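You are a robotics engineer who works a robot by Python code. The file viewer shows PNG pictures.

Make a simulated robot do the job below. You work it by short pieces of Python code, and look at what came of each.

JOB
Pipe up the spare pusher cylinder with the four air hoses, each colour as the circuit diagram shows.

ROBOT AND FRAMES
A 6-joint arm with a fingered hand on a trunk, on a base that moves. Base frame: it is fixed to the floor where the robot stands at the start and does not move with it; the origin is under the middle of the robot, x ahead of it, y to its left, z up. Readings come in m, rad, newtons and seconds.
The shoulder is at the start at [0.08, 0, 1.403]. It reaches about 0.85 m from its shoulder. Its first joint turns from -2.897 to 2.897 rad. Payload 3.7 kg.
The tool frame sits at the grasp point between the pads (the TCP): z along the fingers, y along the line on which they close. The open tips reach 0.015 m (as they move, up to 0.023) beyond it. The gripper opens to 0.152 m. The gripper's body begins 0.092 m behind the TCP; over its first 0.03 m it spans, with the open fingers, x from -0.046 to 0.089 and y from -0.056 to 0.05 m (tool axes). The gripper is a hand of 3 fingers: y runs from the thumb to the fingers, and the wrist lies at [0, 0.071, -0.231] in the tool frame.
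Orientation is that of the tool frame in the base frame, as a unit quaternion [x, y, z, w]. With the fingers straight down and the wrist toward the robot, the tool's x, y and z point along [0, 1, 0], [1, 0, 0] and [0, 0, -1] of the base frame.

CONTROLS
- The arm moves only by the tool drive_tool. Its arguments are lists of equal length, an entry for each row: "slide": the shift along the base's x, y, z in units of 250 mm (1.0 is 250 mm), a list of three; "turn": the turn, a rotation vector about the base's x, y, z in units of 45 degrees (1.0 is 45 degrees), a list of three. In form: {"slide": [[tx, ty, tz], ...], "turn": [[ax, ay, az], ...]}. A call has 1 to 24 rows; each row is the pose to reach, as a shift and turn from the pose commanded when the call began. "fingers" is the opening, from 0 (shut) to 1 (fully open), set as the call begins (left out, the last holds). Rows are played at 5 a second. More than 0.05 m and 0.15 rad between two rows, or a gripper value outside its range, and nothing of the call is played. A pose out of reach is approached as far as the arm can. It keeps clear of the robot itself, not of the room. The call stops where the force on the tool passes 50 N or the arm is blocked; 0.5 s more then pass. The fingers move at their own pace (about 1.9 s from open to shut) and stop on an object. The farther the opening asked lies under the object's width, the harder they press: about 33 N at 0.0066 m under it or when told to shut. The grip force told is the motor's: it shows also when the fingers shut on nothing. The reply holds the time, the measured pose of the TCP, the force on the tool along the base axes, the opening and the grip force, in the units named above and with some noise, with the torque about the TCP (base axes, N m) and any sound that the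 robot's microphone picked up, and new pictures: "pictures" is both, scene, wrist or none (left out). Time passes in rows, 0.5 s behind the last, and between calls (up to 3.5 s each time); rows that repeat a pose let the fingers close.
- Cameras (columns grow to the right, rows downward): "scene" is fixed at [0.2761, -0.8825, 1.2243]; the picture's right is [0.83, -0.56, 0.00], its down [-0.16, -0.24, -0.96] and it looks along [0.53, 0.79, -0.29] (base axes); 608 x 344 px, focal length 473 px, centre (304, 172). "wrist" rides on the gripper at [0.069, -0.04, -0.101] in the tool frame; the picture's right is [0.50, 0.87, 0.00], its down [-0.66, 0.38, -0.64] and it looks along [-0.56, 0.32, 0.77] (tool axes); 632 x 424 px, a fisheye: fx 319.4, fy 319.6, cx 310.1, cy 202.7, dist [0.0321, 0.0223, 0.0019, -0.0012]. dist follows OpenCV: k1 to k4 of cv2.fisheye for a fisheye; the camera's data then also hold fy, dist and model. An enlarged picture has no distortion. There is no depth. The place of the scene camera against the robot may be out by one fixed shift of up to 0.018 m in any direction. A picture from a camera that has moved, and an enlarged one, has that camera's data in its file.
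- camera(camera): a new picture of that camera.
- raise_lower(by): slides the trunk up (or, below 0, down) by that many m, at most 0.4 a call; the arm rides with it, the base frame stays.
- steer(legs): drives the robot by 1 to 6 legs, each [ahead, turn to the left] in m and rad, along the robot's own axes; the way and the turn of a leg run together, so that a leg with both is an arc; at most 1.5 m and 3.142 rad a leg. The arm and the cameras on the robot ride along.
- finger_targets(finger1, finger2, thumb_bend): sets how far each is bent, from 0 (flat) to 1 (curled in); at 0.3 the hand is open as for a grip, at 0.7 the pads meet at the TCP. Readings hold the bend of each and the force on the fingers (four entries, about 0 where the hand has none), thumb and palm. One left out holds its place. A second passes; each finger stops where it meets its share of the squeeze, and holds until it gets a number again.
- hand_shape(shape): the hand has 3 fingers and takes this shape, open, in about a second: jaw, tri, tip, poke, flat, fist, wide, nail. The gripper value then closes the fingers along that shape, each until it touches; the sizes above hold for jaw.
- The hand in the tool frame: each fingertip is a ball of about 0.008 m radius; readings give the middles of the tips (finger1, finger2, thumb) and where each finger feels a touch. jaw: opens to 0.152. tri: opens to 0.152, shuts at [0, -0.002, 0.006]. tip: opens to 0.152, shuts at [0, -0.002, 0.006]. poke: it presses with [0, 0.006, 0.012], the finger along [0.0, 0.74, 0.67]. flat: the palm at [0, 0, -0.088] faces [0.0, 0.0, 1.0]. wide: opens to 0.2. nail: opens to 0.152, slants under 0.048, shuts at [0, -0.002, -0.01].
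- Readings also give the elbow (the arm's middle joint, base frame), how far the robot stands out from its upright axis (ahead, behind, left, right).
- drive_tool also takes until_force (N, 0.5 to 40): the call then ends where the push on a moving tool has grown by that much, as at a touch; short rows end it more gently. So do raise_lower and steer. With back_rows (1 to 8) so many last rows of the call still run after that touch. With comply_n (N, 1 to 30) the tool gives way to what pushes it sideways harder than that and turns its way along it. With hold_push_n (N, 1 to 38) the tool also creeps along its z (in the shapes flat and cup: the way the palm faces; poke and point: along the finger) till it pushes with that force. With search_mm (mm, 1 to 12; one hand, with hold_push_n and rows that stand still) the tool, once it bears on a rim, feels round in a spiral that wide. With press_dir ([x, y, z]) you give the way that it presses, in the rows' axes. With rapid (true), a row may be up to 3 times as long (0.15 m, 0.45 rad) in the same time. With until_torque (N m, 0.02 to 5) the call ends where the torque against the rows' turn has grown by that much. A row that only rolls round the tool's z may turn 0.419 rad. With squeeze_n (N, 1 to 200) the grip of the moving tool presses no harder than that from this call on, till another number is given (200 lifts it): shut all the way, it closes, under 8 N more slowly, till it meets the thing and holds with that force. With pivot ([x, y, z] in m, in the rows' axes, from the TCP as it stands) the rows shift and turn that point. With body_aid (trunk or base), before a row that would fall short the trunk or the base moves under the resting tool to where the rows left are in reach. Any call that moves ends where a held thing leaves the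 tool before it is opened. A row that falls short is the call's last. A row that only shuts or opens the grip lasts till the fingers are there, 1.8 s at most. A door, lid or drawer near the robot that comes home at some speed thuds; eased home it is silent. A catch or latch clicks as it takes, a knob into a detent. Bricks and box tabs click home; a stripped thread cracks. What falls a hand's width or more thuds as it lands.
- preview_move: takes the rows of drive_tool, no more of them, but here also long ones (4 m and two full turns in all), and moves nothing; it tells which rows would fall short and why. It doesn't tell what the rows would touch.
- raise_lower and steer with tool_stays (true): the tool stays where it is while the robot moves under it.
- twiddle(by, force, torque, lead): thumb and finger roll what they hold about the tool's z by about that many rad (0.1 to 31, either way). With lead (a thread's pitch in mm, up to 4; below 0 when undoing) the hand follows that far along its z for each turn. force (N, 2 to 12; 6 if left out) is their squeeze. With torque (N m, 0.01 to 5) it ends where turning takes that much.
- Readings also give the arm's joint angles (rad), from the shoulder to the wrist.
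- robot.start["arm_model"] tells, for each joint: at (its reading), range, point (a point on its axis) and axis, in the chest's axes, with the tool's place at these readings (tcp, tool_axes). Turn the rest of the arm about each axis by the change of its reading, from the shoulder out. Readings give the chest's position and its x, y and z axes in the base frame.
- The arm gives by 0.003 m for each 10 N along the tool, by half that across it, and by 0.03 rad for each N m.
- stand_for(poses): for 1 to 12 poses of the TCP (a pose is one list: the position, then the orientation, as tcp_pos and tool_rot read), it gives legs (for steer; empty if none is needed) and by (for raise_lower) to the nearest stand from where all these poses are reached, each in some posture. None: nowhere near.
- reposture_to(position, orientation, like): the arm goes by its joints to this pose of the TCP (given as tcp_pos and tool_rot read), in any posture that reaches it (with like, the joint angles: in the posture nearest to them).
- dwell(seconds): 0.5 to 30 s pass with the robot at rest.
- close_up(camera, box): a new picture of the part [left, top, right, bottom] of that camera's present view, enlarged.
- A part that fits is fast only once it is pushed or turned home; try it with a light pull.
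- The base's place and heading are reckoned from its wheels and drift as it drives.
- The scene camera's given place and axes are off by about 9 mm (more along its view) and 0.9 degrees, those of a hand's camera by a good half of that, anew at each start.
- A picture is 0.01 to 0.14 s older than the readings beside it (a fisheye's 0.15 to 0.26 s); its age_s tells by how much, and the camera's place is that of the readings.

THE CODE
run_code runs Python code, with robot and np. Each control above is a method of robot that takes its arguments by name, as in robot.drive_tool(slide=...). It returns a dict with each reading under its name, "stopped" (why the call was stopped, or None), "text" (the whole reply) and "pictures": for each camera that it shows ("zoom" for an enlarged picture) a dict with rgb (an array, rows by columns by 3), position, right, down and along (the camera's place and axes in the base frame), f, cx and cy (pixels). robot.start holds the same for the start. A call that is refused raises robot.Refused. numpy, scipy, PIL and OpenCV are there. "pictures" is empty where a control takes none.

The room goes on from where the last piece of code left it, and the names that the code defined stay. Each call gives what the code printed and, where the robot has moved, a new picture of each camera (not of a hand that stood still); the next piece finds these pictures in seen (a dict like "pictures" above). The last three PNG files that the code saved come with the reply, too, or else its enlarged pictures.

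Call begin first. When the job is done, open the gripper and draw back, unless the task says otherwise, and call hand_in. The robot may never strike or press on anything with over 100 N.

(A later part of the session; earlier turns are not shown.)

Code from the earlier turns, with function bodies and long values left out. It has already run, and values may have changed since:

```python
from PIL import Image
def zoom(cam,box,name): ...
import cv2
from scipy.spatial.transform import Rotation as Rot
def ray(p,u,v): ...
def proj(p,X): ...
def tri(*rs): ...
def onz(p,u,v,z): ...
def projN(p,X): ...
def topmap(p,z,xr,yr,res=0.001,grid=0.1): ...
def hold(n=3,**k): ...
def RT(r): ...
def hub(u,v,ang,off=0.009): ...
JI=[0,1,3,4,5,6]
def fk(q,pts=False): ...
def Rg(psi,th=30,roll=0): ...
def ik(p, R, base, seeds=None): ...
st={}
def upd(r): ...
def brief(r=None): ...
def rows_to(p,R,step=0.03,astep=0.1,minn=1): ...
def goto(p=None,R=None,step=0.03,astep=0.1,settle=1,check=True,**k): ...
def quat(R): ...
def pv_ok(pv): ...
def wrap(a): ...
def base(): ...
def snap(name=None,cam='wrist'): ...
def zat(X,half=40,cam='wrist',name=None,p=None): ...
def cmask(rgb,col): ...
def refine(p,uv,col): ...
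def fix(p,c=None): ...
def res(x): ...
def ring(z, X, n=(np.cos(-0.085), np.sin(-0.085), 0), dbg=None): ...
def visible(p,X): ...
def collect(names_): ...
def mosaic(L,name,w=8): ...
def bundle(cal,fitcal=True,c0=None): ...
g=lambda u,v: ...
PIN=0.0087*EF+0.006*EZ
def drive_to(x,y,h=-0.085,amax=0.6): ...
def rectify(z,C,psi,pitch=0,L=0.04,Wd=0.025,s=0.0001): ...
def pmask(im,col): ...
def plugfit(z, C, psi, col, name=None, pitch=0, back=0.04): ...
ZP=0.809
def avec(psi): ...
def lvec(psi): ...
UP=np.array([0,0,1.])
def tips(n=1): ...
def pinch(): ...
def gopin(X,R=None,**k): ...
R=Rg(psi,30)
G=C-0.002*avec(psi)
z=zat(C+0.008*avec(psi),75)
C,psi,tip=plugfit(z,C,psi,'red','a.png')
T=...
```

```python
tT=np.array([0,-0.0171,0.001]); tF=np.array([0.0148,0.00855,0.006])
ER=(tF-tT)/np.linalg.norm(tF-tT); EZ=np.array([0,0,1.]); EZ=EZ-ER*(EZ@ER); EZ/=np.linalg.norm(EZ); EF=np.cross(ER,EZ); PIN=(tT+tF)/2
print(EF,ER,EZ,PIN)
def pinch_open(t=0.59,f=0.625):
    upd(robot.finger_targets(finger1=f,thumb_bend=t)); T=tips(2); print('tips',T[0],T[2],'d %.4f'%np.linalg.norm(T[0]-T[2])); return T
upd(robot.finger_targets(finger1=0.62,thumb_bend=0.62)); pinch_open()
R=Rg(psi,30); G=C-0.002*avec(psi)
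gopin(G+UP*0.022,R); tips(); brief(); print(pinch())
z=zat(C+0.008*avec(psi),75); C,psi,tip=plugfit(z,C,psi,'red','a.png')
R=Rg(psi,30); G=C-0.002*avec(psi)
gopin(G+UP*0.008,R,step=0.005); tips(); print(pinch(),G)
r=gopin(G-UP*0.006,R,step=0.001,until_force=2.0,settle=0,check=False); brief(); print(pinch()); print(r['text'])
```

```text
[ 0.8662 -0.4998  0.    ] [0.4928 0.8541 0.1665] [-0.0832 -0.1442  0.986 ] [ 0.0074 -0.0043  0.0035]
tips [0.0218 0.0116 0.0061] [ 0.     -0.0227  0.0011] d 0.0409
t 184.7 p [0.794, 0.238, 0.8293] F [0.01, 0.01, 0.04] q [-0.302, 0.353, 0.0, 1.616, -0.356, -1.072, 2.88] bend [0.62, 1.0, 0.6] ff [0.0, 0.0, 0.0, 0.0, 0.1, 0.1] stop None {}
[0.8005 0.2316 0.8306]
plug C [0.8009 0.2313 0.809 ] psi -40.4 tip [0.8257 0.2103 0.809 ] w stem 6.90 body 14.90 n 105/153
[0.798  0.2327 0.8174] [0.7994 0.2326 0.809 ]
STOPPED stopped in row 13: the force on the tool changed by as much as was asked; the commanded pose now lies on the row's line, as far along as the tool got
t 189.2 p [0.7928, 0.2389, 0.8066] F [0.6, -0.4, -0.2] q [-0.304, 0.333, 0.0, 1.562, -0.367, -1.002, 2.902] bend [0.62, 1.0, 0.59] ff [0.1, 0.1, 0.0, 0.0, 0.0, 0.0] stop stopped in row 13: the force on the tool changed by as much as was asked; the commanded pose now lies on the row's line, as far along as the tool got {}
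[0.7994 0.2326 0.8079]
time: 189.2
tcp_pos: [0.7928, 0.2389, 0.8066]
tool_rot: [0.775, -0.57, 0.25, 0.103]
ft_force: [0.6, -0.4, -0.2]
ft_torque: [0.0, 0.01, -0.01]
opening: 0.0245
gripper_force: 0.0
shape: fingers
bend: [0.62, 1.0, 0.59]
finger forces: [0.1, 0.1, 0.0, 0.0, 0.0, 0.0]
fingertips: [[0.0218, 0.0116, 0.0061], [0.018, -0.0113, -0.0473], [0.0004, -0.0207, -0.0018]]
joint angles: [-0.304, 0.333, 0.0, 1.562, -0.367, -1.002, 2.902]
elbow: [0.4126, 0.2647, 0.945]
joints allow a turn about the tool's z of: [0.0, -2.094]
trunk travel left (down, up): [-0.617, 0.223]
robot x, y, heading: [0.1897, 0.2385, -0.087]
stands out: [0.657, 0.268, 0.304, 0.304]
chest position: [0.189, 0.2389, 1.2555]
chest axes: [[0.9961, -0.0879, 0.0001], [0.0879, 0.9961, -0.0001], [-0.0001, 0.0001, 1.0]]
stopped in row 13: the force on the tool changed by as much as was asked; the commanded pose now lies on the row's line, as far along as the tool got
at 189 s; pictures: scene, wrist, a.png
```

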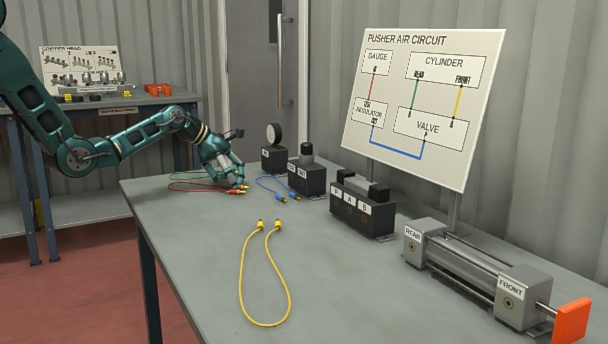

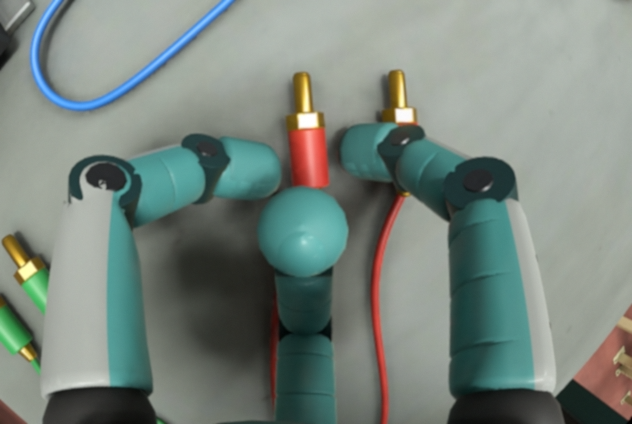

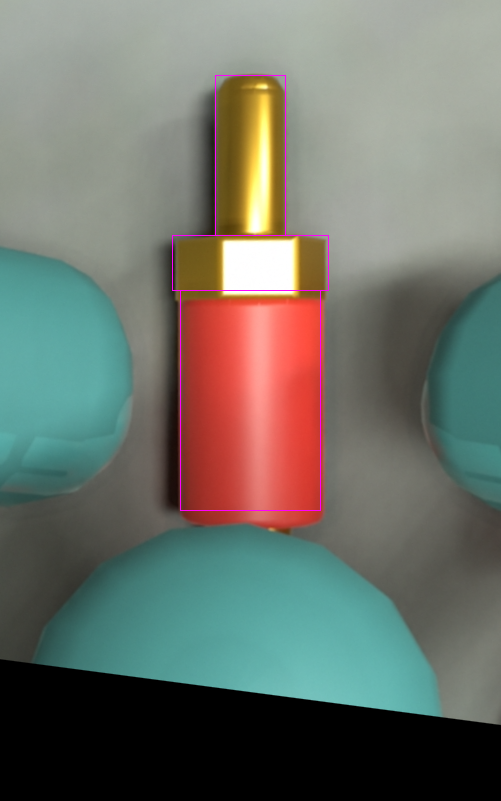

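```python
def tipsW(T=None):
    T=np.array(st['r']['fingertips']) if T is None else T
    return st['p']+T@st['R'].T
goto(st['p']+UP*0.0015,check=False); T=tips(3); print(T,tipsW(T)); brief()
r=upd(robot.finger_targets(finger1=0.72,thumb_bend=0.70)); print(r['text']); T=tips(3); print(T,tipsW(T),np.linalg.norm(T[0]-T[2])); brief()
z=zat(C+0.008*avec(psi),85,name='a.png')
```

```text
[[ 0.0218  0.0116  0.0061]
 [ 0.018  -0.0113 -0.0473]
 [-0.     -0.0208 -0.0015]] [[0.7876 0.2159 0.8116]
 [0.7941 0.2503 0.8581]
 [0.8114 0.2479 0.8111]]
t 192.4 p [0.7922, 0.2405, 0.8072] F [-0.14, 0.04, 0.46] q [-0.307, 0.333, 0.0, 1.562, -0.377, -1.007, 2.916] bend [0.62, 1.0, 0.59] ff [0.1, 0.0, 0.0, 0.1, 0.1, 0.1] stop None {}
time: 193.7
tcp_pos: [0.7924, 0.2381, 0.8124]
tool_rot: [0.772, -0.574, 0.253, 0.106]
ft_force: [-0.4, -0.5, 7.8]
mean force: [0.55, -0.14, 5.29]
ft_torque: [-0.15, 0.06, -0.01]
opening: 0.0082
gripper_force: 7.8
shape: fingers
bend: [0.65, 1.0, 0.8]
finger forces: [8.3, 0.0, 0.0, 0.0, 6.9, 0.1]
fingertips: [[0.0131, 0.0076, 0.0108], [0.018, -0.0113, -0.0473], [0.0013, 0.0093, -0.0086]]
touch: [[0.0082, 0.0096, 0.0133], -, [0.0013, 0.0071, -0.0025]]
joint angles: [-0.309, 0.337, 0.0, 1.569, -0.382, -1.012, 2.911]
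elbow: [0.4109, 0.2657, 0.9452]
trunk travel left (down, up): [-0.617, 0.223]
robot x, y, heading: [0.1897, 0.2385, -0.088]
stands out: [0.642, 0.268, 0.304, 0.304]
chest position: [0.1879, 0.2389, 1.2568]
chest axes: [[0.9961, -0.0884, 0.0014], [0.0884, 0.9961, 0.0005], [-0.0015, -0.0004, 1.0]]
[[ 0.0076  0.0044  0.0071]
 [ 0.018  -0.0113 -0.0473]
 [ 0.     -0.0073  0.0016]] [[0.7932 0.2287 0.8108]
 [0.7955 0.2498 0.8643]
 [0.8011 0.2412 0.813 ]] 0.014984473445685187
t 195.3 p [0.7938, 0.2397, 0.8135] F [-0.56, -0.63, 7.21] q [-0.309, 0.339, 0.0, 1.569, -0.382, -1.012, 2.911] bend [0.69, 1.0, 0.73] ff [8.5, 0.1, 0.0, 0.0, 0.1, 0.0] stop None {}
at 195 s; pictures: scene, wrist, a.png
```

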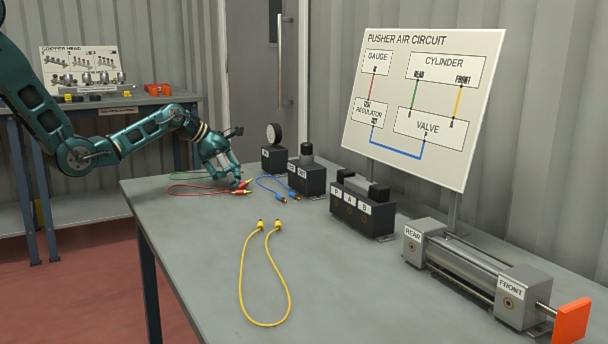

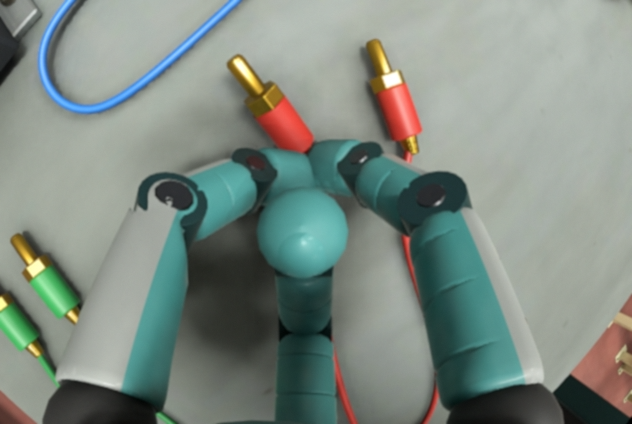

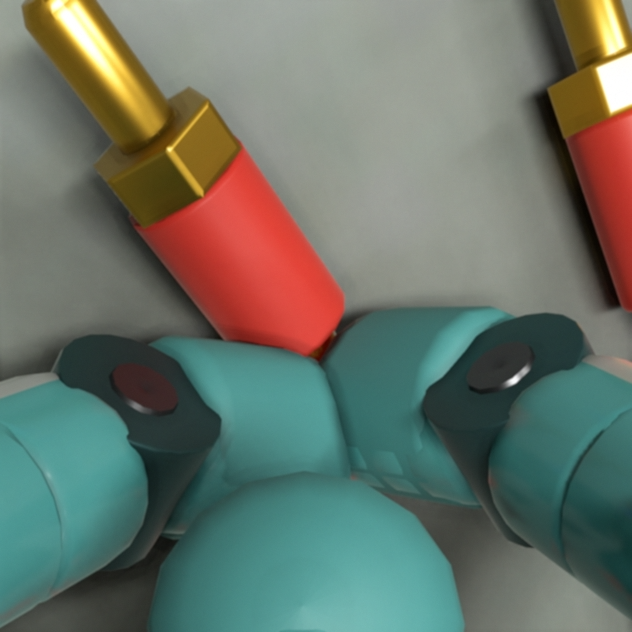

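```python
goto(st['p']+UP*0.004,check=False); brief()
r=upd(robot.finger_targets(finger1=0.6,thumb_bend=0.56)); print(r['fingertips'])
goto(st['p']+UP*0.05); T=tips(2); print(T); brief()
```

```text
t 199.5 p [0.7939, 0.2395, 0.8137] F [-1.0, -0.4, 1.5] q [-0.307, 0.339, 0.0, 1.574, -0.375, -1.021, 2.908] bend [0.7, 1.0, 0.72] ff [0.0, 0.0, 0.0, 0.0, 0.0, 0.1] stop None {}
[[0.0231, 0.0131, 0.0061], [0.018, -0.0113, -0.0473], [0.0003, -0.0293, 0.0011]]
[[ 0.0231  0.0131  0.0061]
 [ 0.018  -0.0113 -0.0473]
 [-0.0007 -0.028   0.0009]]
t 202.5 p [0.7917, 0.2384, 0.8625] F [-0.03, -0.24, 0.01] q [-0.305, 0.38, 0.0, 1.705, -0.34, -1.183, 2.84] bend [0.6, 1.0, 0.57] ff [0.0, 0.1, 0.0, 0.0, 0.0, 0.0] stop None {}
at 203 s; pictures: scene, wrist
```

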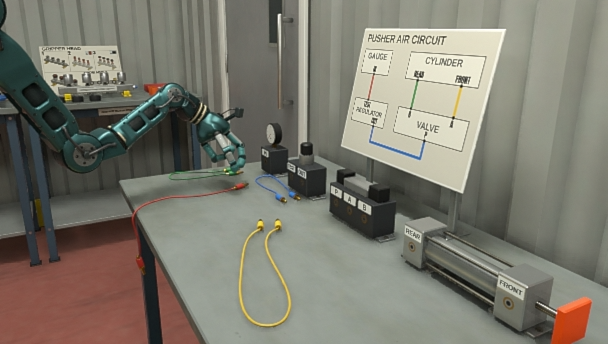

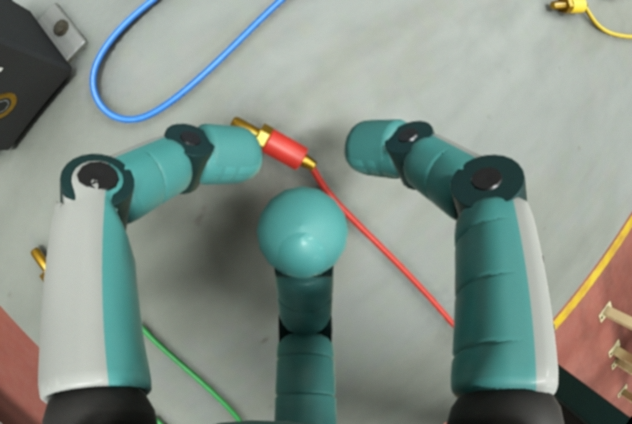

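```python
za=zoom('scene',[110,170,270,290],'a.png')
goto(st['p']+UP*0.03+np.array([0.0,0,0]),Rg(-5,30)); tips()
z=zat([0.82,0.235,ZP],70,name='b.png'); C,psi,tip=plugfit(z,[0.812,0.235,ZP],15,'red')
upd(robot.dwell(seconds=5))
z=zat(C,70); C2,psi2,tip2=plugfit(z,C,psi,'red','c.png')
```

```text
plug C [0.8044 0.2306 0.809 ] psi 14.5 tip [0.8358 0.2388 0.809 ] w stem 6.70 body 14.60 n 105/169
plug C [0.8045 0.2306 0.809 ] psi 14.5 tip [0.8359 0.2388 0.809 ] w stem 6.70 body 14.60 n 105/169
at 211 s; pictures: scene, wrist, a.png, b.png, c.png
```

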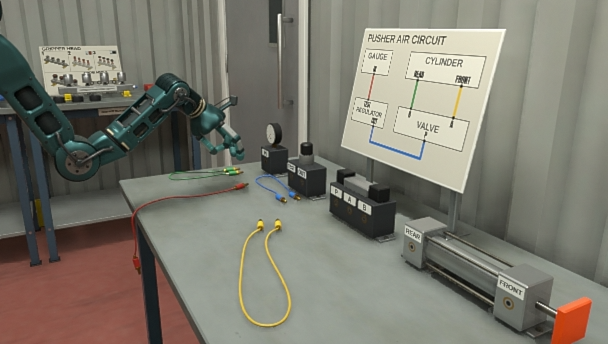

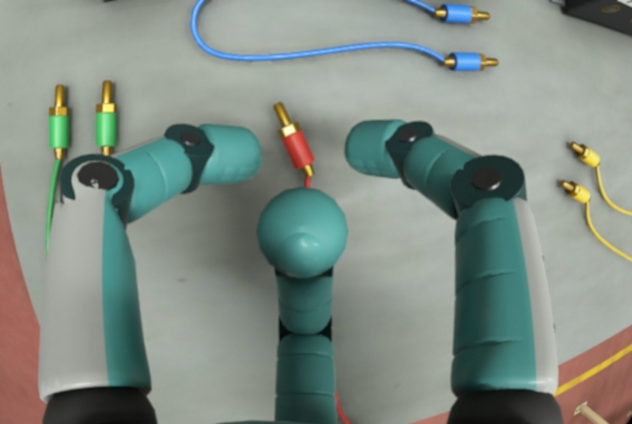

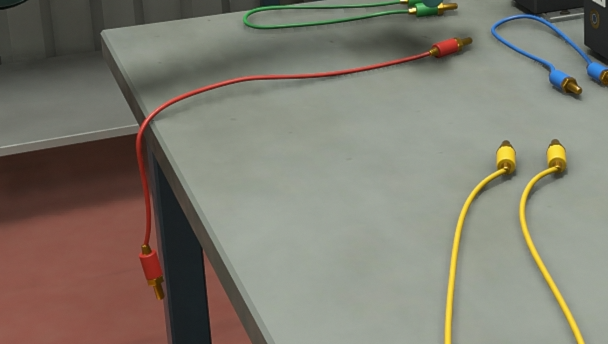

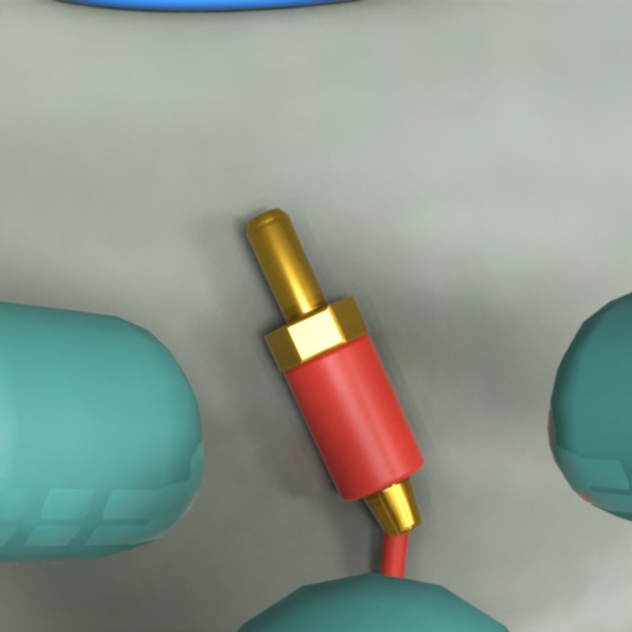

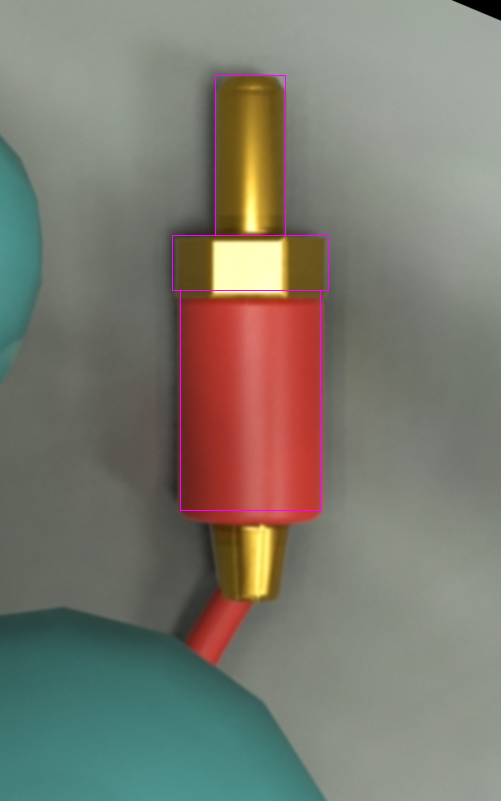

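```python
def nudge(d,n=2,**k):
    d=np.array(d,float); 
    return upd(robot.drive_tool(slide=[[float(x) for x in d*min(1,(i+1)/n)/0.25] for i in range(n+2)],turn=[[0,0,0]]*(n+2),**k))
def log(tag=''):
    r=st['r']; T=np.array(r['fingertips']); print(tag,'pin',pinch(),'F',r.get('mean force',r['ft_force']),'f1',T[0],'f2',T[1],'th',T[2],'ff',r['finger forces'][:2],r['finger forces'][4],'Wz',tipsW()[:,2],r.get('touch',''))
gopin([0.77,0.09,0.89],Rg(-5,30)); upd(robot.finger_targets(finger1=0.62,thumb_bend=0.62)); pinch_open()
gopin([0.77,0.09,0.815]); tips(); log()
for i in range(14):
    nudge([0,0,-0.001]); log(i)
    if st['r']['mean force'][2]>6: break
for i in range(5):
    nudge([0,0,0.002]); log(i)
```

```text
tips [0.0206 0.012  0.006 ] [ 0.0012 -0.023   0.0012] d 0.0403
 pin [0.7679 0.0896 0.8156] F [0.29, 0.24, -0.28] f1 [0.0206 0.012  0.006 ] f2 [ 0.018  -0.0113 -0.0473] th [ 0.0012 -0.023   0.0012] ff [0.1, 0.0] 0.1 Wz [0.8181 0.8652 0.8168] 
0 pin [0.7688 0.0898 0.8148] F [0.09, -0.12, 0.0] f1 [0.0206 0.012  0.006 ] f2 [ 0.018  -0.0113 -0.0473] th [ 0.0012 -0.023   0.0012] ff [0.1, 0.0] 0.0 Wz [0.8174 0.8644 0.816 ] 
1 pin [0.7698 0.0897 0.8128] F [0.12, 0.09, 0.13] f1 [0.0206 0.012  0.006 ] f2 [ 0.018  -0.0113 -0.0473] th [ 0.0012 -0.023   0.0012] ff [0.0, 0.1] 0.0 Wz [0.8154 0.8624 0.814 ] 
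2 pin [0.771  0.0914 0.8114] F [-0.13, -0.19, 0.25] f1 [0.0206 0.012  0.006 ] f2 [ 0.018  -0.0113 -0.0473] th [ 0.0012 -0.023   0.0012] ff [0.1, 0.0] 0.0 Wz [0.814  0.861  0.8126] 
3 pin [0.7709 0.0914 0.8113] F [0.24, -0.37, 0.41] f1 [0.0206 0.012  0.006 ] f2 [ 0.018  -0.0113 -0.0473] th [ 0.0012 -0.023   0.0012] ff [0.0, 0.0] 0.1 Wz [0.8138 0.8609 0.8125] 
4 pin [0.7693 0.091  0.811 ] F [-0.17, -0.21, -0.13] f1 [0.0206 0.012  0.006 ] f2 [ 0.018  -0.0113 -0.0473] th [ 0.0012 -0.023   0.0012] ff [0.0, 0.1] 0.0 Wz [0.8135 0.8606 0.8122] 
5 pin [0.7693 0.09   0.8098] F [0.24, -0.09, 0.19] f1 [0.0206 0.012  0.006 ] f2 [ 0.018  -0.0113 -0.0473] th [ 0.     -0.0203 -0.0013] ff [0.1, 0.1] 0.0 Wz [0.8123 0.8594 0.8122] 
6 pin [0.7684 0.09   0.8087] F [0.27, 0.14, 0.42] f1 [0.0206 0.012  0.006 ] f2 [ 0.018  -0.0113 -0.0473] th [-0.0007 -0.0194 -0.0021] ff [0.0, 0.0] 0.0 Wz [0.8112 0.8583 0.8113] 
7 pin [0.7681 0.0899 0.8085] F [-0.29, 0.16, 1.16] f1 [0.0206 0.012  0.006 ] f2 [ 0.018  -0.0113 -0.0473] th [-0.0004 -0.02   -0.0028] ff [1.1, 0.0] 0.1 Wz [0.811  0.858  0.8119] [[0.0176, 0.0153, 0.0159], None, None]
8 pin [0.7687 0.0931 0.8081] F [0.44, 0.36, 3.47] f1 [0.0206 0.012  0.006 ] f2 [ 0.018  -0.0113 -0.0473] th [ 0.     -0.0201 -0.0004] ff [0.3, 0.0] 3.9 Wz [0.8106 0.8575 0.8096] [None, None, [-0.0047, -0.0166, 0.008]]
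9 pin [0.7688 0.0933 0.8078] F [0.2, 0.8, 5.35] f1 [0.0206 0.012  0.006 ] f2 [ 0.018  -0.0113 -0.0473] th [ 0.0001 -0.0182 -0.0042] ff [5.2, 0.0] 0.1 Wz [0.8104 0.8572 0.8124] [[0.0174, 0.0144, 0.0164], None, None]
10 pin [0.7684 0.0931 0.8082] F [-0.59, 0.72, 6.54] f1 [0.0195 0.0123 0.0061] f2 [ 0.018  -0.0113 -0.0473] th [-0.0001 -0.0202 -0.0012] ff [5.7, 0.0] 1.9 Wz [0.8102 0.8576 0.8102] [[0.0167, 0.015, 0.0163], None, [-0.0049, -0.0169, 0.0079]]
0 pin [0.7682 0.0933 0.808 ] F [-0.9, -0.4, 3.4] f1 [0.0196 0.0104 0.0061] f2 [ 0.018  -0.0113 -0.0473] th [-0.0007 -0.0199 -0.0018] ff [0.9, 0.0] 1.7 Wz [0.8103 0.8575 0.8103] [[0.0161, 0.0148, 0.0165], None, [-0.0044, -0.0167, 0.0075]]
1 pin [0.7678 0.0905 0.8091] F [-0.7, 0.0, 2.0] f1 [0.022  0.0134 0.0073] f2 [ 0.018  -0.0113 -0.0473] th [-0.0001 -0.021  -0.002 ] ff [0.0, 0.0] 1.6 Wz [0.8112 0.8586 0.812 ] [None, None, [-0.0054, -0.0169, 0.008]]
2 pin [0.7691 0.0906 0.8111] F [-0.57, -0.34, -0.28] f1 [0.0196 0.0116 0.0063] f2 [ 0.018  -0.0113 -0.0473] th [-0.0003 -0.0222  0.0004] ff [0.1, 0.0] 0.0 Wz [0.8131 0.8606 0.8119] 
3 pin [0.7663 0.0904 0.8127] F [-0.11, -0.34, 0.05] f1 [0.0196 0.0116 0.0063] f2 [ 0.018  -0.0113 -0.0473] th [-0.0003 -0.0222  0.0004] ff [0.0, 0.0] 0.0 Wz [0.8147 0.8622 0.8135] 
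4 pin [0.7676 0.0908 0.8143] F [0.3, -0.03, 0.3] f1 [0.0196 0.0116 0.0063] f2 [ 0.018  -0.0113 -0.0473] th [-0.0003 -0.0222  0.0004] ff [0.0, 0.0] 0.0 Wz [0.8163 0.8638 0.8151]
at 234 s; pictures: scene, wrist
```

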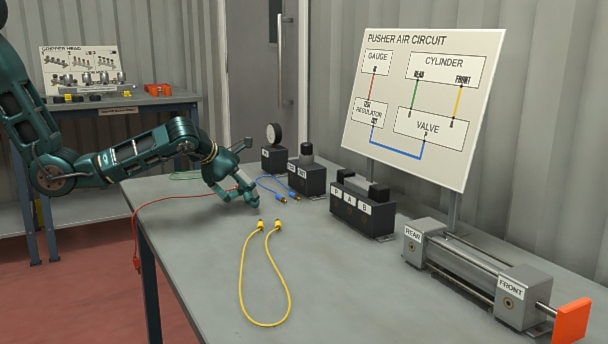

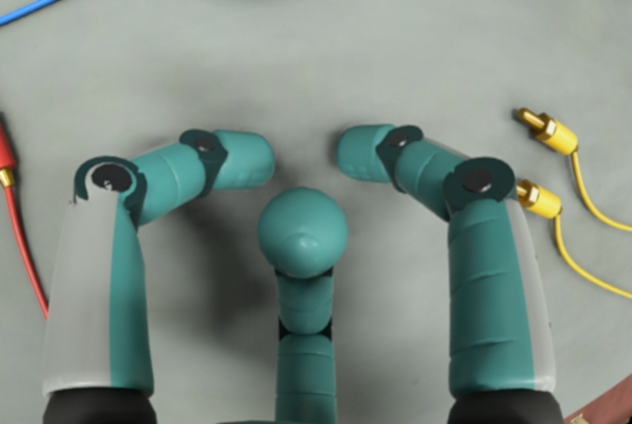

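```python
gopin([0.76,0.09,0.95]); upd(robot.hand_shape(shape='tip')); tips(2)
r=upd(robot.finger_targets(thumb_bend=1.0)); tips(3); log('curl')
r=upd(robot.finger_targets(finger1=0.62,finger2=0.62)); tips(2); log('open'); snap('a.png')
for sq in (4,10,20):
    upd(hold(1,squeeze_n=sq))
    r=upd(robot.finger_targets(finger1=0.75,finger2=0.75)); log(sq); print(r['gripper_force'],r['bend']); tips(2); log(sq)
    r=upd(robot.finger_targets(finger1=0.62,finger2=0.62)); tips(); log('open')
```

```text
curl pin [0.7604 0.0894 0.949 ] F [0.04, -0.11, -0.08] f1 [0.073  0.0423 0.0057] f2 [-0.073   0.0419  0.0063] th [ 0.0001  0.0302 -0.0419] ff [0.0, 0.0] 0.1 Wz [0.9752 0.9    0.9798] 
open pin [0.7604 0.0894 0.949 ] F [-0.49, -0.11, -0.36] f1 [0.0198 0.012  0.0051] f2 [-0.0209  0.0124  0.006 ] th [ 0.0002  0.0295 -0.0394] ff [0.1, 0.1] 0.1 Wz [0.9521 0.9304 0.9778] 
4 pin [0.7604 0.0894 0.949 ] F [-0.01, 0.24, 0.16] f1 [0.0137 0.0082 0.0046] f2 [-0.0131  0.0072  0.0045] th [ 0.0004  0.0293 -0.0412] ff [0.0, 0.0] 0.0 Wz [0.9498 0.9363 0.9795] 
0.0 [0.67, 0.66, 0.99]
4 pin [0.7604 0.0894 0.949 ] F [-0.24, -0.07, -0.24] f1 [0.0086 0.0046 0.003 ] f2 [-0.0094  0.0048  0.0033] th [ 0.0004  0.0279 -0.0402] ff [0.0, 0.1] 0.0 Wz [0.949  0.9395 0.9788] 
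open pin [0.7604 0.0894 0.949 ] F [-0.36, -0.06, 0.02] f1 [0.0181 0.01   0.0056] f2 [-0.0175  0.0121  0.0059] th [-0.0002  0.0267 -0.0435] ff [0.0, 0.0] 0.0 Wz [0.951  0.9323 0.9814] 
10 pin [0.7604 0.0894 0.949 ] F [-0.01, 0.16, 0.03] f1 [0.0063 0.0045 0.0028] f2 [-0.006   0.0023  0.003 ] th [ 0.0001  0.029  -0.0414] ff [0.0, 0.0] 0.0 Wz [0.948  0.9418 0.9795] 
0.0 [0.71, 0.72, 1.0]
10 pin [0.7604 0.0894 0.949 ] F [-0.12, 0.14, 0.27] f1 [0.0063 0.0045 0.0028] f2 [-0.0052  0.0036  0.0033] th [-0.0001  0.0285 -0.0433] ff [0.0, 0.1] 0.1 Wz [0.948  0.9418 0.9811] 
open pin [0.7604 0.0894 0.949 ] F [0.19, 0.26, 0.13] f1 [0.0206 0.0127 0.0058] f2 [-0.0198  0.0106  0.006 ] th [ 0.0001  0.0297 -0.04  ] ff [0.1, 0.1] 0.0 Wz [0.9518 0.9312 0.9782] 
20 pin [0.7604 0.0894 0.949 ] F [0.29, 0.02, 0.03] f1 [0.0062 0.0034 0.0038] f2 [-0.0058  0.0029  0.0032] th [ 0.0001  0.0295 -0.0411] ff [0.1, 0.0] 0.1 Wz [0.9472 0.9417 0.9792] 
0.0 [0.71, 0.71, 1.0]
20 pin [0.7604 0.0894 0.949 ] F [0.2, -0.08, -0.33] f1 [0.0062 0.0034 0.0038] f2 [-0.0058  0.0029  0.0032] th [ 0.0003  0.0295 -0.0429] ff [0.0, 0.0] 0.0 Wz [0.9472 0.9417 0.9808] 
open pin [0.7604 0.0894 0.949 ] F [-0.17, -0.01, 0.08] f1 [0.0205 0.0123 0.006 ] f2 [-0.0203  0.0112  0.0059] th [ 0.0005  0.0292 -0.0416] ff [0.0, 0.0] 0.1 Wz [0.9516 0.931  0.9799]
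at 257 s; pictures: scene, wrist, a.png
```

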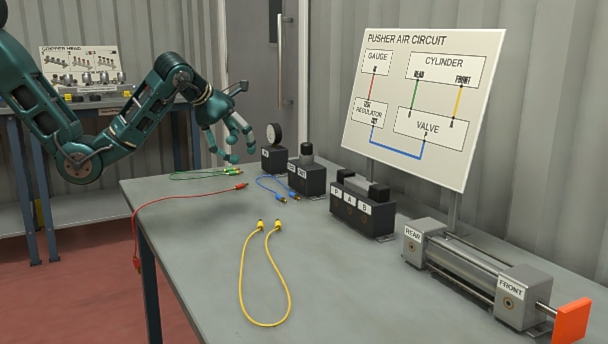

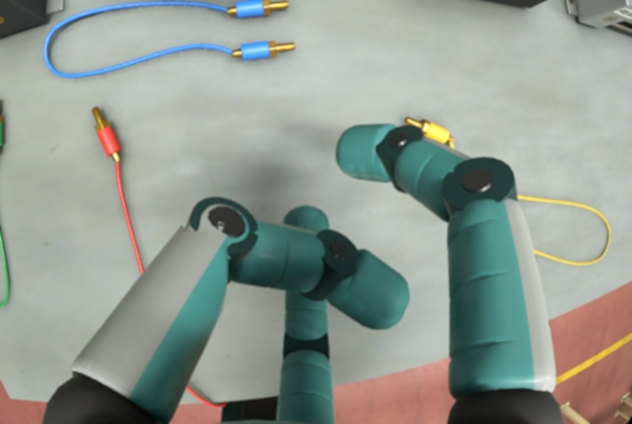

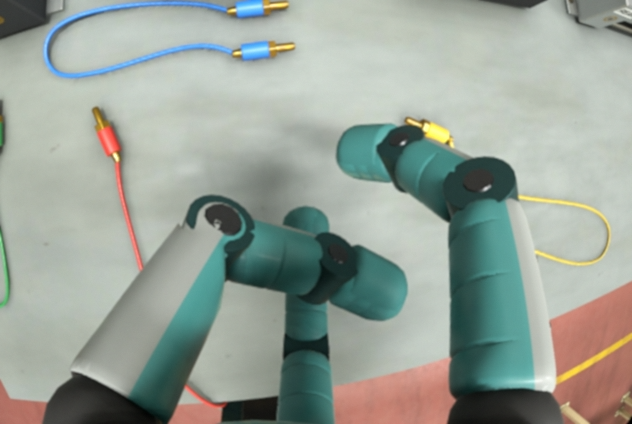

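```python
def setgrip(kind):
    global EF,ER,EZ,PIN
    EZ=np.array([0,0,1.]); EF=np.array([0,-1. if kind=='C' else 1.,0]); ER=np.cross(EZ,EF); PIN=np.array([0,0.0092,0.005])
seeds=[[0,0.6,1.3,j5,j6,j7] for j5,j6,j7 in [(0,-1,0),(1.2,-0.7,2),(-1.2,-0.7,-2),(2,-0.7,1),(-2,-0.7,-1),(1.2,0.6,2),(-1.2,0.6,-2)]]
tg=dict(red=([0.804,0.23,0.81],14.5),IN=([0.917,0.313,0.841],-5),TEST=([0.9,0.144,0.841],-5),blue=([0.853,0.09,0.81],-93),green=([0.846,0.35,0.81],-5))
for kind,th in (('C',35),('B',30)):
    setgrip(kind)
    for b in [(0.19,0.24,-0.087,1.2),(0.19,0.24,-0.087,1.3),(0.19,0.05,-0.087,1.22),(0.2,0.42,-0.087,1.22)]:
        print(kind,b)
        for n,(p,ps) in tg.items():
            R=Rg(ps,th); print('  ',n,[np.round(x,2).tolist() for x in ik(np.array(p)-R@PIN,R,b,seeds)])
```

```text
C (0.19, 0.24, -0.087, 1.2)
   red [[0.05, 0.23, 1.83, 0.52, -0.84, 2.67], [0.05, 0.23, 1.83, -2.63, 0.84, -0.47]]
   IN [[-0.29, 0.58, 1.37, -0.45, -0.7, -2.71], [-0.29, 0.58, 1.37, 2.7, 0.7, 0.43]]
   TEST []
   blue []
   green [[-0.42, 0.38, 1.6, -0.59, -0.78, -2.59], [-0.42, 0.38, 1.6, 2.56, 0.78, 0.55]]
C (0.19, 0.24, -0.087, 1.3)
   red [[0.05, 0.18, 1.52, 0.79, -0.55, 2.33], [0.05, 0.18, 1.52, -2.35, 0.55, -0.82]]
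   IN [[-0.29, 0.56, 1.03, -0.79, -0.4, -2.31], [-0.29, 0.56, 1.03, 2.35, 0.4, 0.83]]
   TEST [[0.07, 0.48, 1.17, 0.21, -0.35, 2.92]]
   blue []
   green [[-0.42, 0.35, 1.26, -0.92, -0.51, -2.17], [-0.42, 0.35, 1.26, 2.22, 0.51, 0.97]]
C (0.19, 0.05, -0.087, 1.22)
   red [[-0.46, 0.27, 1.68, -0.2, -0.66, -2.95]]
   IN [[-0.64, 0.86, 0.75, -1.11, -0.7, -1.96], [-0.64, 0.86, 0.75, 2.03, 0.7, 1.18]]
   TEST [[-0.34, 0.53, 1.39, -0.54, -0.69, -2.62], [-0.34, 0.53, 1.39, 2.61, 0.69, 0.52]]
   blue []
   green [[-0.78, 0.69, 0.97, -1.13, -0.85, -1.94], [-0.78, 0.69, 0.97, 2.01, 0.85, 1.2]]
C (0.2, 0.42, -0.087, 1.22)
   red [[0.5, 0.37, 1.54, 1.0, -1.02, 2.17]]
   IN [[0.1, 0.53, 1.39, 0.16, -0.61, 2.99]]
   TEST [[0.44, 0.67, 1.12, 0.75, -0.65, 2.39], [0.44, 0.68, 1.12, -2.4, 0.65, -0.75]]
   blue []
   green []
B (0.19, 0.24, -0.087, 1.2)
   red []
   IN [[-0.23, 1.15, 0.49, 0.04, -1.81, 0.24]]
   TEST [[0.06, 1.02, 0.77, -0.01, -1.97, -0.06]]
   blue []
   green []
B (0.19, 0.24, -0.087, 1.3)
   red [[-0.05, 0.55, 1.22, -0.05, -1.93, -0.31]]
   IN []
   TEST []
   blue []
   green [[-0.32, 0.78, 0.78, 0.06, -1.73, 0.33]]
B (0.19, 0.05, -0.087, 1.22)
   red []
   IN []
   TEST [[-0.27, 1.04, 0.66, 0.05, -1.87, 0.28]]
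   blue []
   green []
B (0.2, 0.42, -0.087, 1.22)
   red []
   IN [[0.08, 1.08, 0.58, -0.01, -1.83, -0.08]]
   TEST []
   blue []
   green []
at 257 s; pictures: none, as the robot has not moved
```

```python
setgrip('C')
def sols(X,R,b=None):
    return ik(np.array(X)-R@PIN,R,b or base(),seeds+[[0.7,0.8,0.8,1.5,-1.6,1.6],[-0.5,0.8,0.8,-1.5,-1.6,-1.6]])
for cz in (1.2,1.256,1.3):
    for X in ([0.745,-0.015,0.81],[0.745,-0.015,0.92]):
        b=base()[:3]+(cz,); print(cz,X,[np.round(x,2).tolist() for x in sols(X,Rg(55,35),b)])
print(st['r']['joint angles'])
```

```text
1.2 [0.745, -0.015, 0.81] [[0.74, 0.86, 0.7, 1.3, -1.77, 1.51]]
1.2 [0.745, -0.015, 0.92] [[0.74, 0.89, 1.06, 1.4, -1.86, 1.9]]
1.256 [0.745, -0.015, 0.81] []
1.256 [0.745, -0.015, 0.92] [[0.74, 0.85, 0.93, 1.35, -1.83, 1.72]]
1.3 [0.745, -0.015, 0.81] []
1.3 [0.745, -0.015, 0.92] [[0.74, 0.85, 0.76, 1.31, -1.79, 1.55]]
[0.335, 0.408, 0.0, 2.039, 0.681, -1.672, 1.951]
at 257 s; pictures: none, as the robot has not moved
```

```python
def repost(X,R,pick=None):
    S=sols(X,R); assert S,'no ik'
    qn=np.array(st['r']['joint angles'])[JI]
    S.sort(key=pick or (lambda x:np.abs(x-qn).sum()))
    q=np.zeros(7); q[JI]=S[0]; print('to',np.round(S[0],2))
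    return upd(robot.reposture_to(position=[float(x) for x in np.array(X)-R@PIN],orientation=quat(R),like=[float(x) for x in q]))
def chest(z,stay=True):
    return upd(robot.raise_lower(by=float(z-base()[3]),tool_stays=stay))
repost([0.74,-0.02,0.97],Rg(55,35)); chest(1.19,False); brief()
gopin([0.74,-0.02,0.88],Rg(55,35)); tips(); brief()
```

```text
to [ 0.75  0.89  1.05  1.4  -1.87  1.88]
t 260.4 p [0.7426, -0.0163, 0.9133] F [-0.1, -0.2, -0.3] q [0.75, 0.885, 0.0, 1.052, 1.396, -1.871, 1.876] bend [0.62, 0.62, 1.0] ff [0.0, 0.0, 0.1, 0.0, 0.1, 0.0] stop None {}
t 261.5 p [0.7414, -0.0141, 0.8904] F [0.19, -0.5, 0.06] q [0.749, 0.864, 0.0, 1.007, 1.377, -1.859, 1.819] bend [0.62, 0.62, 1.0] ff [0.0, 0.0, 0.0, 0.1, 0.0, 0.0] stop None {}
at 262 s; pictures: scene, wrist
```

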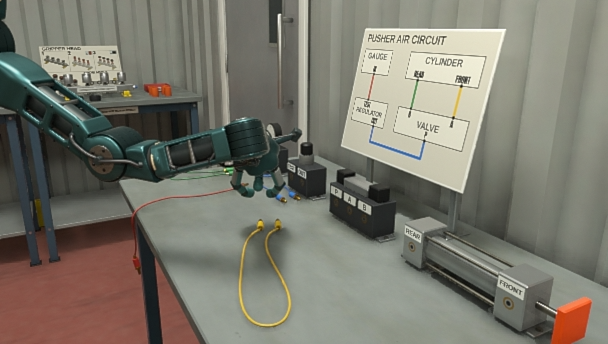

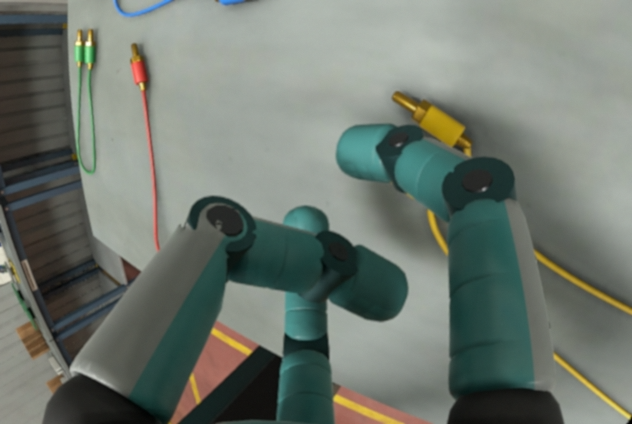

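```python
_p=fix(snap()); CT=dict(_p); CT['position']=st['R'].T@(_p['position']-st['p'])
for k in ['right','down','along']: CT[k]=st['R'].T@_p[k]
def lookpos(X,R,uv=(285,125),dist=0.175):
    o,d=ray(CT,*uv); return np.array(X)-R@(o+d*dist)
ZP=0.8075
X=np.array([0.748,-0.008,ZP]); R=Rg(55,35)
p=lookpos(X,R); print(p,p+R@PIN-X)
goto(p,R); tips()
z=zat(X,75,name='a.png'); C,psi,tip=plugfit(z,X,55,'yellow','b.png')
```

```text
[ 0.7304 -0.0445  0.8469] [-0.0203 -0.0403  0.0301]
plug C [ 0.7253 -0.0343  0.8075] psi 60.3 tip [ 0.7414 -0.0061  0.8075] w stem 7.40 body 15.30 n 105/13
at 263 s; pictures: scene, wrist, a.png, b.png
```

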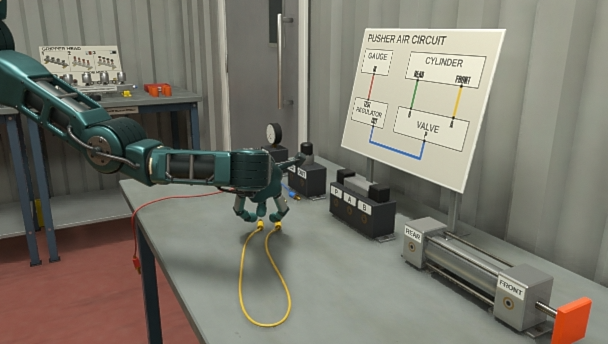

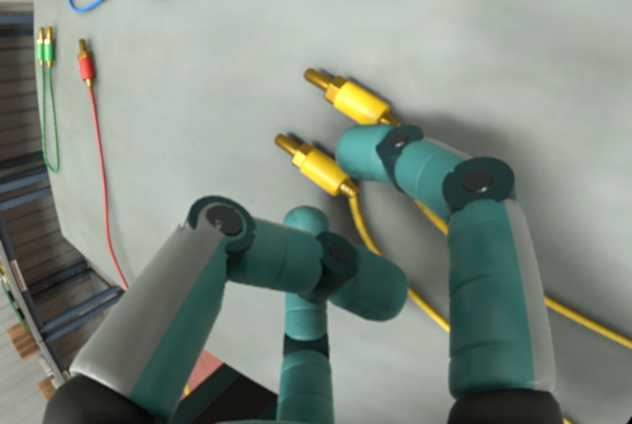

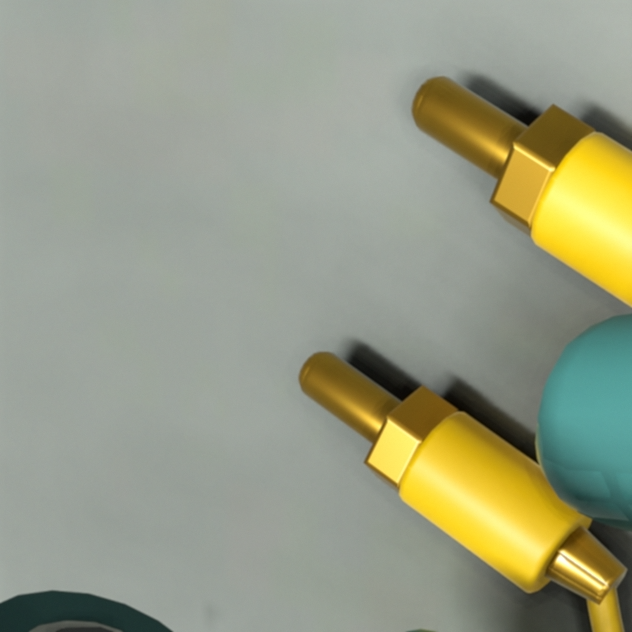

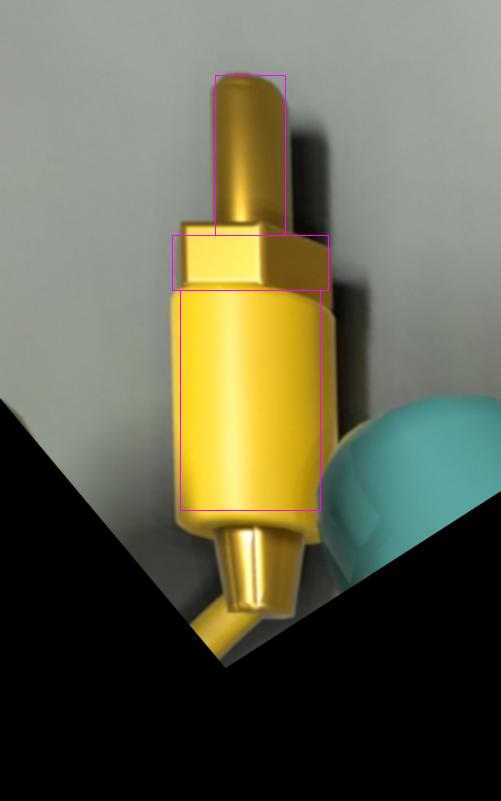

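```python
def plugfit(z,C,psi,col,name=None,pitch=0,back=0.042,quiet=False):
    C=np.array(C,float); cam=fix(z)['position']
    for it in range(3):
        im,a,l,ga,gl=rectify(z,C,psi,pitch); m=pmask(im,col)
        v=cam-C; v-=a*(v@a); cs=np.sqrt(1-(v@l/np.linalg.norm(v))**2)
        n,lab,stt,cen=cv2.connectedComponentsWithStats(m)
        w=np.exp(-((ga[:,None]-0.008)/0.015)**2-(gl[None,:]/0.006)**2); i=1+np.argmax([w[lab==k].sum() for k in range(1,n)]); mm=lab==i
        rows=np.nonzero(mm.sum(1)>20)[0]; t=rows[0]; A=[];Cn=[];wd=[]
        for r_ in range(t+30,min(t+int(back*1e4),len(ga))):
            x=np.nonzero(mm[r_])[0]
            if len(x)==0: continue
            wdt=(x[-1]-x[0]+1)*0.1*cs; d=(r_-t)*0.1
            if (d<12.5 and 5.7<wdt<7.8) or (d>25 and 13.7<wdt<15.5): A.append(ga[r_]);Cn.append((gl[x[0]]+gl[x[-1]])/2); wd.append((d,wdt))
        if len(A)<10:
            if it==0:
                ys,xs=np.nonzero(mm[t:t+440]); k,b=np.polyfit(ga[ys+t],gl[xs],1)
            else: print('few rows'); break
        else: k,b=np.polyfit(A,Cn,1)
        tip=C+ga[t]*a+(k*ga[t]+b)*l; psi=psi+np.degrees(np.arctan(k))
        a2=a+k*l; a2/=np.linalg.norm(a2); C=tip-0.0325*a2
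    im,a,l,ga,gl=rectify(z,C,psi,pitch); im=im.copy()
    for x0,x1,hw in [(0.0325,0.0165,0.0034),(0.0165,0.0105,0.0078),(0.0105,-0.012,0.0072)]:
        cv2.rectangle(im,(int(250-hw/cs*1e4),int(400-x0*1e4)),(int(250+hw/cs*1e4),int(400-x1*1e4)),(255,0,255),1)
    if name: Image.fromarray(im[30:650]).save(name)
    wd=np.array(wd).reshape(-1,2)
    if not quiet: print('plug C',C,'psi %.1f'%psi,'tip',tip,'w stem %.2f body %.2f n %d/%d'%(np.median(wd[wd[:,0]<14,1]) if (wd[:,0]<14).any() else 0,np.median(wd[wd[:,0]>14,1]) if (wd[:,0]>14).any() else 0,(wd[:,0]<14).sum(),(wd[:,0]>14).sum()))
    return C,psi,tip
def fine(X,R=None,tol=0.0007,n=4):
    for i in range(n):
        e=np.array(X)-pinch()
        if np.abs(e).max()<tol and (R is None or Rot.from_matrix(R@st['R'].T).magnitude()<0.012): break
        gopin(X,R,check=False,step=0.01,settle=2)
    return np.array(X)-pinch()
C,psi,tip=plugfit(z,C,psi,'yellow')
R=Rg(psi,35); G=C-0.002*avec(psi); G[2]=0.811
gopin(G+UP*0.03,R); gopin(G+UP*0.008,R,step=0.01); print(fine(G+UP*0.006,R)); log()
r=goto(st['p']-UP*0.012,step=0.001,until_force=1.5,settle=0,check=False); log()
z=zat(pinch()+0.008*avec(psi),85,name='a.png'); zs=zat(pinch(),16,'scene','b.png')
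```

```text
plug C [ 0.7257 -0.0345  0.8075] psi 61.2 tip [ 0.7414 -0.006   0.8075] w stem 6.72 body 14.88 n 95/131
[-0.0002 -0.0011 -0.0015]
 pin [ 0.7249 -0.0352  0.8185] F [-0.03, 0.01, -0.39] f1 [0.0205 0.0123 0.006 ] f2 [-0.0203  0.0112  0.0059] th [ 0.      0.0284 -0.0396] ff [0.0, 0.0] 0.1 Wz [0.8159 0.8166 0.8441] 
STOPPED stopped in row 9: the force on the tool changed by as much as was asked; the commanded pose now lies on the row's line, as far along as the tool got
 pin [ 0.7238 -0.0363  0.8126] F [0.4, 0.3, 1.6] f1 [0.0205 0.0123 0.006 ] f2 [-0.0203  0.0112  0.0059] th [ 0.      0.0284 -0.0396] ff [1.2, 0.3] 0.0 Wz [0.81   0.8107 0.8382] [[0.0193, 0.0172, 0.0145], None, None]
at 270 s; pictures: scene, wrist, a.png, b.png
```

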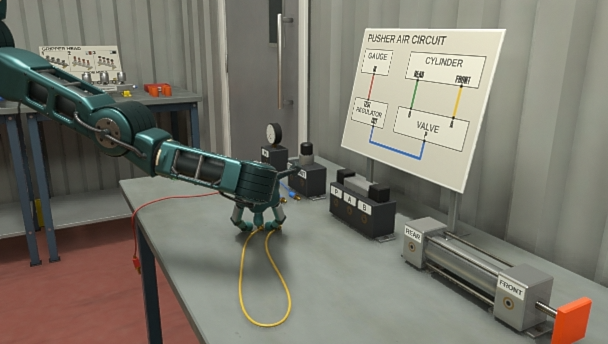

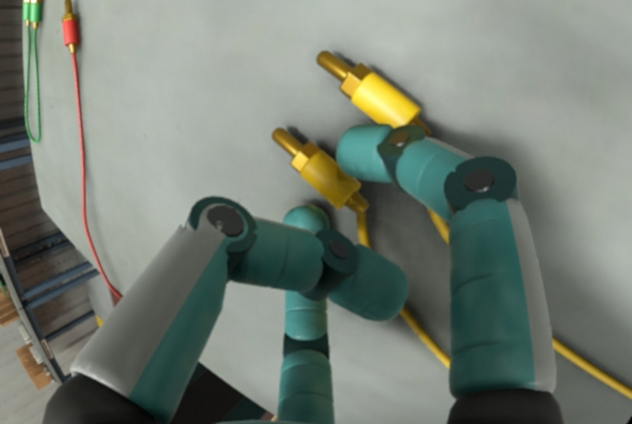

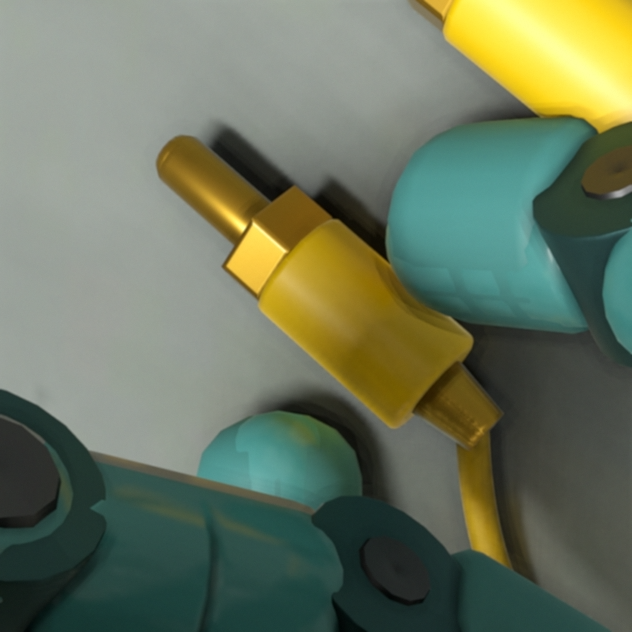

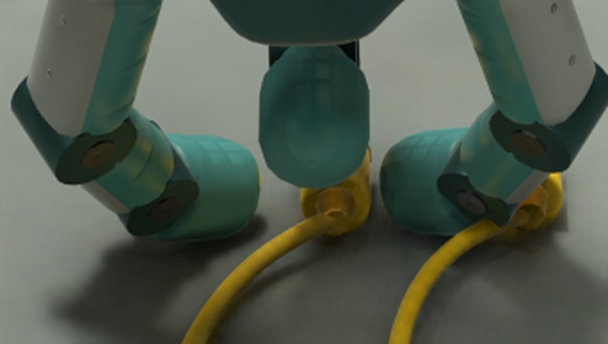

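```python
C1,psi1,tip1=plugfit(z,C,psi,'yellow','a.png')
print('rel',(C1-pinch())@avec(psi),(C1-pinch())@lvec(psi))
# overlay model tips on wrist close-up and on scene zoom
def overlay(z,pts,name,rad=None,isw=True):
    zz=fix(z) if isw else z; im=z['rgb'].copy()
    for i,X in enumerate(pts):
        u,v=proj(zz,X); cv2.drawMarker(im,(int(u),int(v)),(255,0,255),cv2.MARKER_CROSS,10,1)
        if rad and rad[i]: cv2.circle(im,(int(u),int(v)),int(rad[i]*zz['f']/((X-zz['position'])@zz['along'])),(255,0,255),1)
    Image.fromarray(im).save(name)
overlay(z,list(tipsW()[:2])+[pinch(),C1],'b.png',[0.008,0.008,0,0])
overlay(zs,list(tipsW())+[pinch(),C1],'c.png',[0.008,0.008,0.008,0,0.007],False)
```

```text
plug C [ 0.7253 -0.0327  0.8075] psi 61.0 tip [ 0.741  -0.0042  0.8075] w stem 6.79 body 14.89 n 95/169
rel 0.0038661667407780694 0.0005155403485077303
at 270 s; pictures: a.png, b.png, c.png
```

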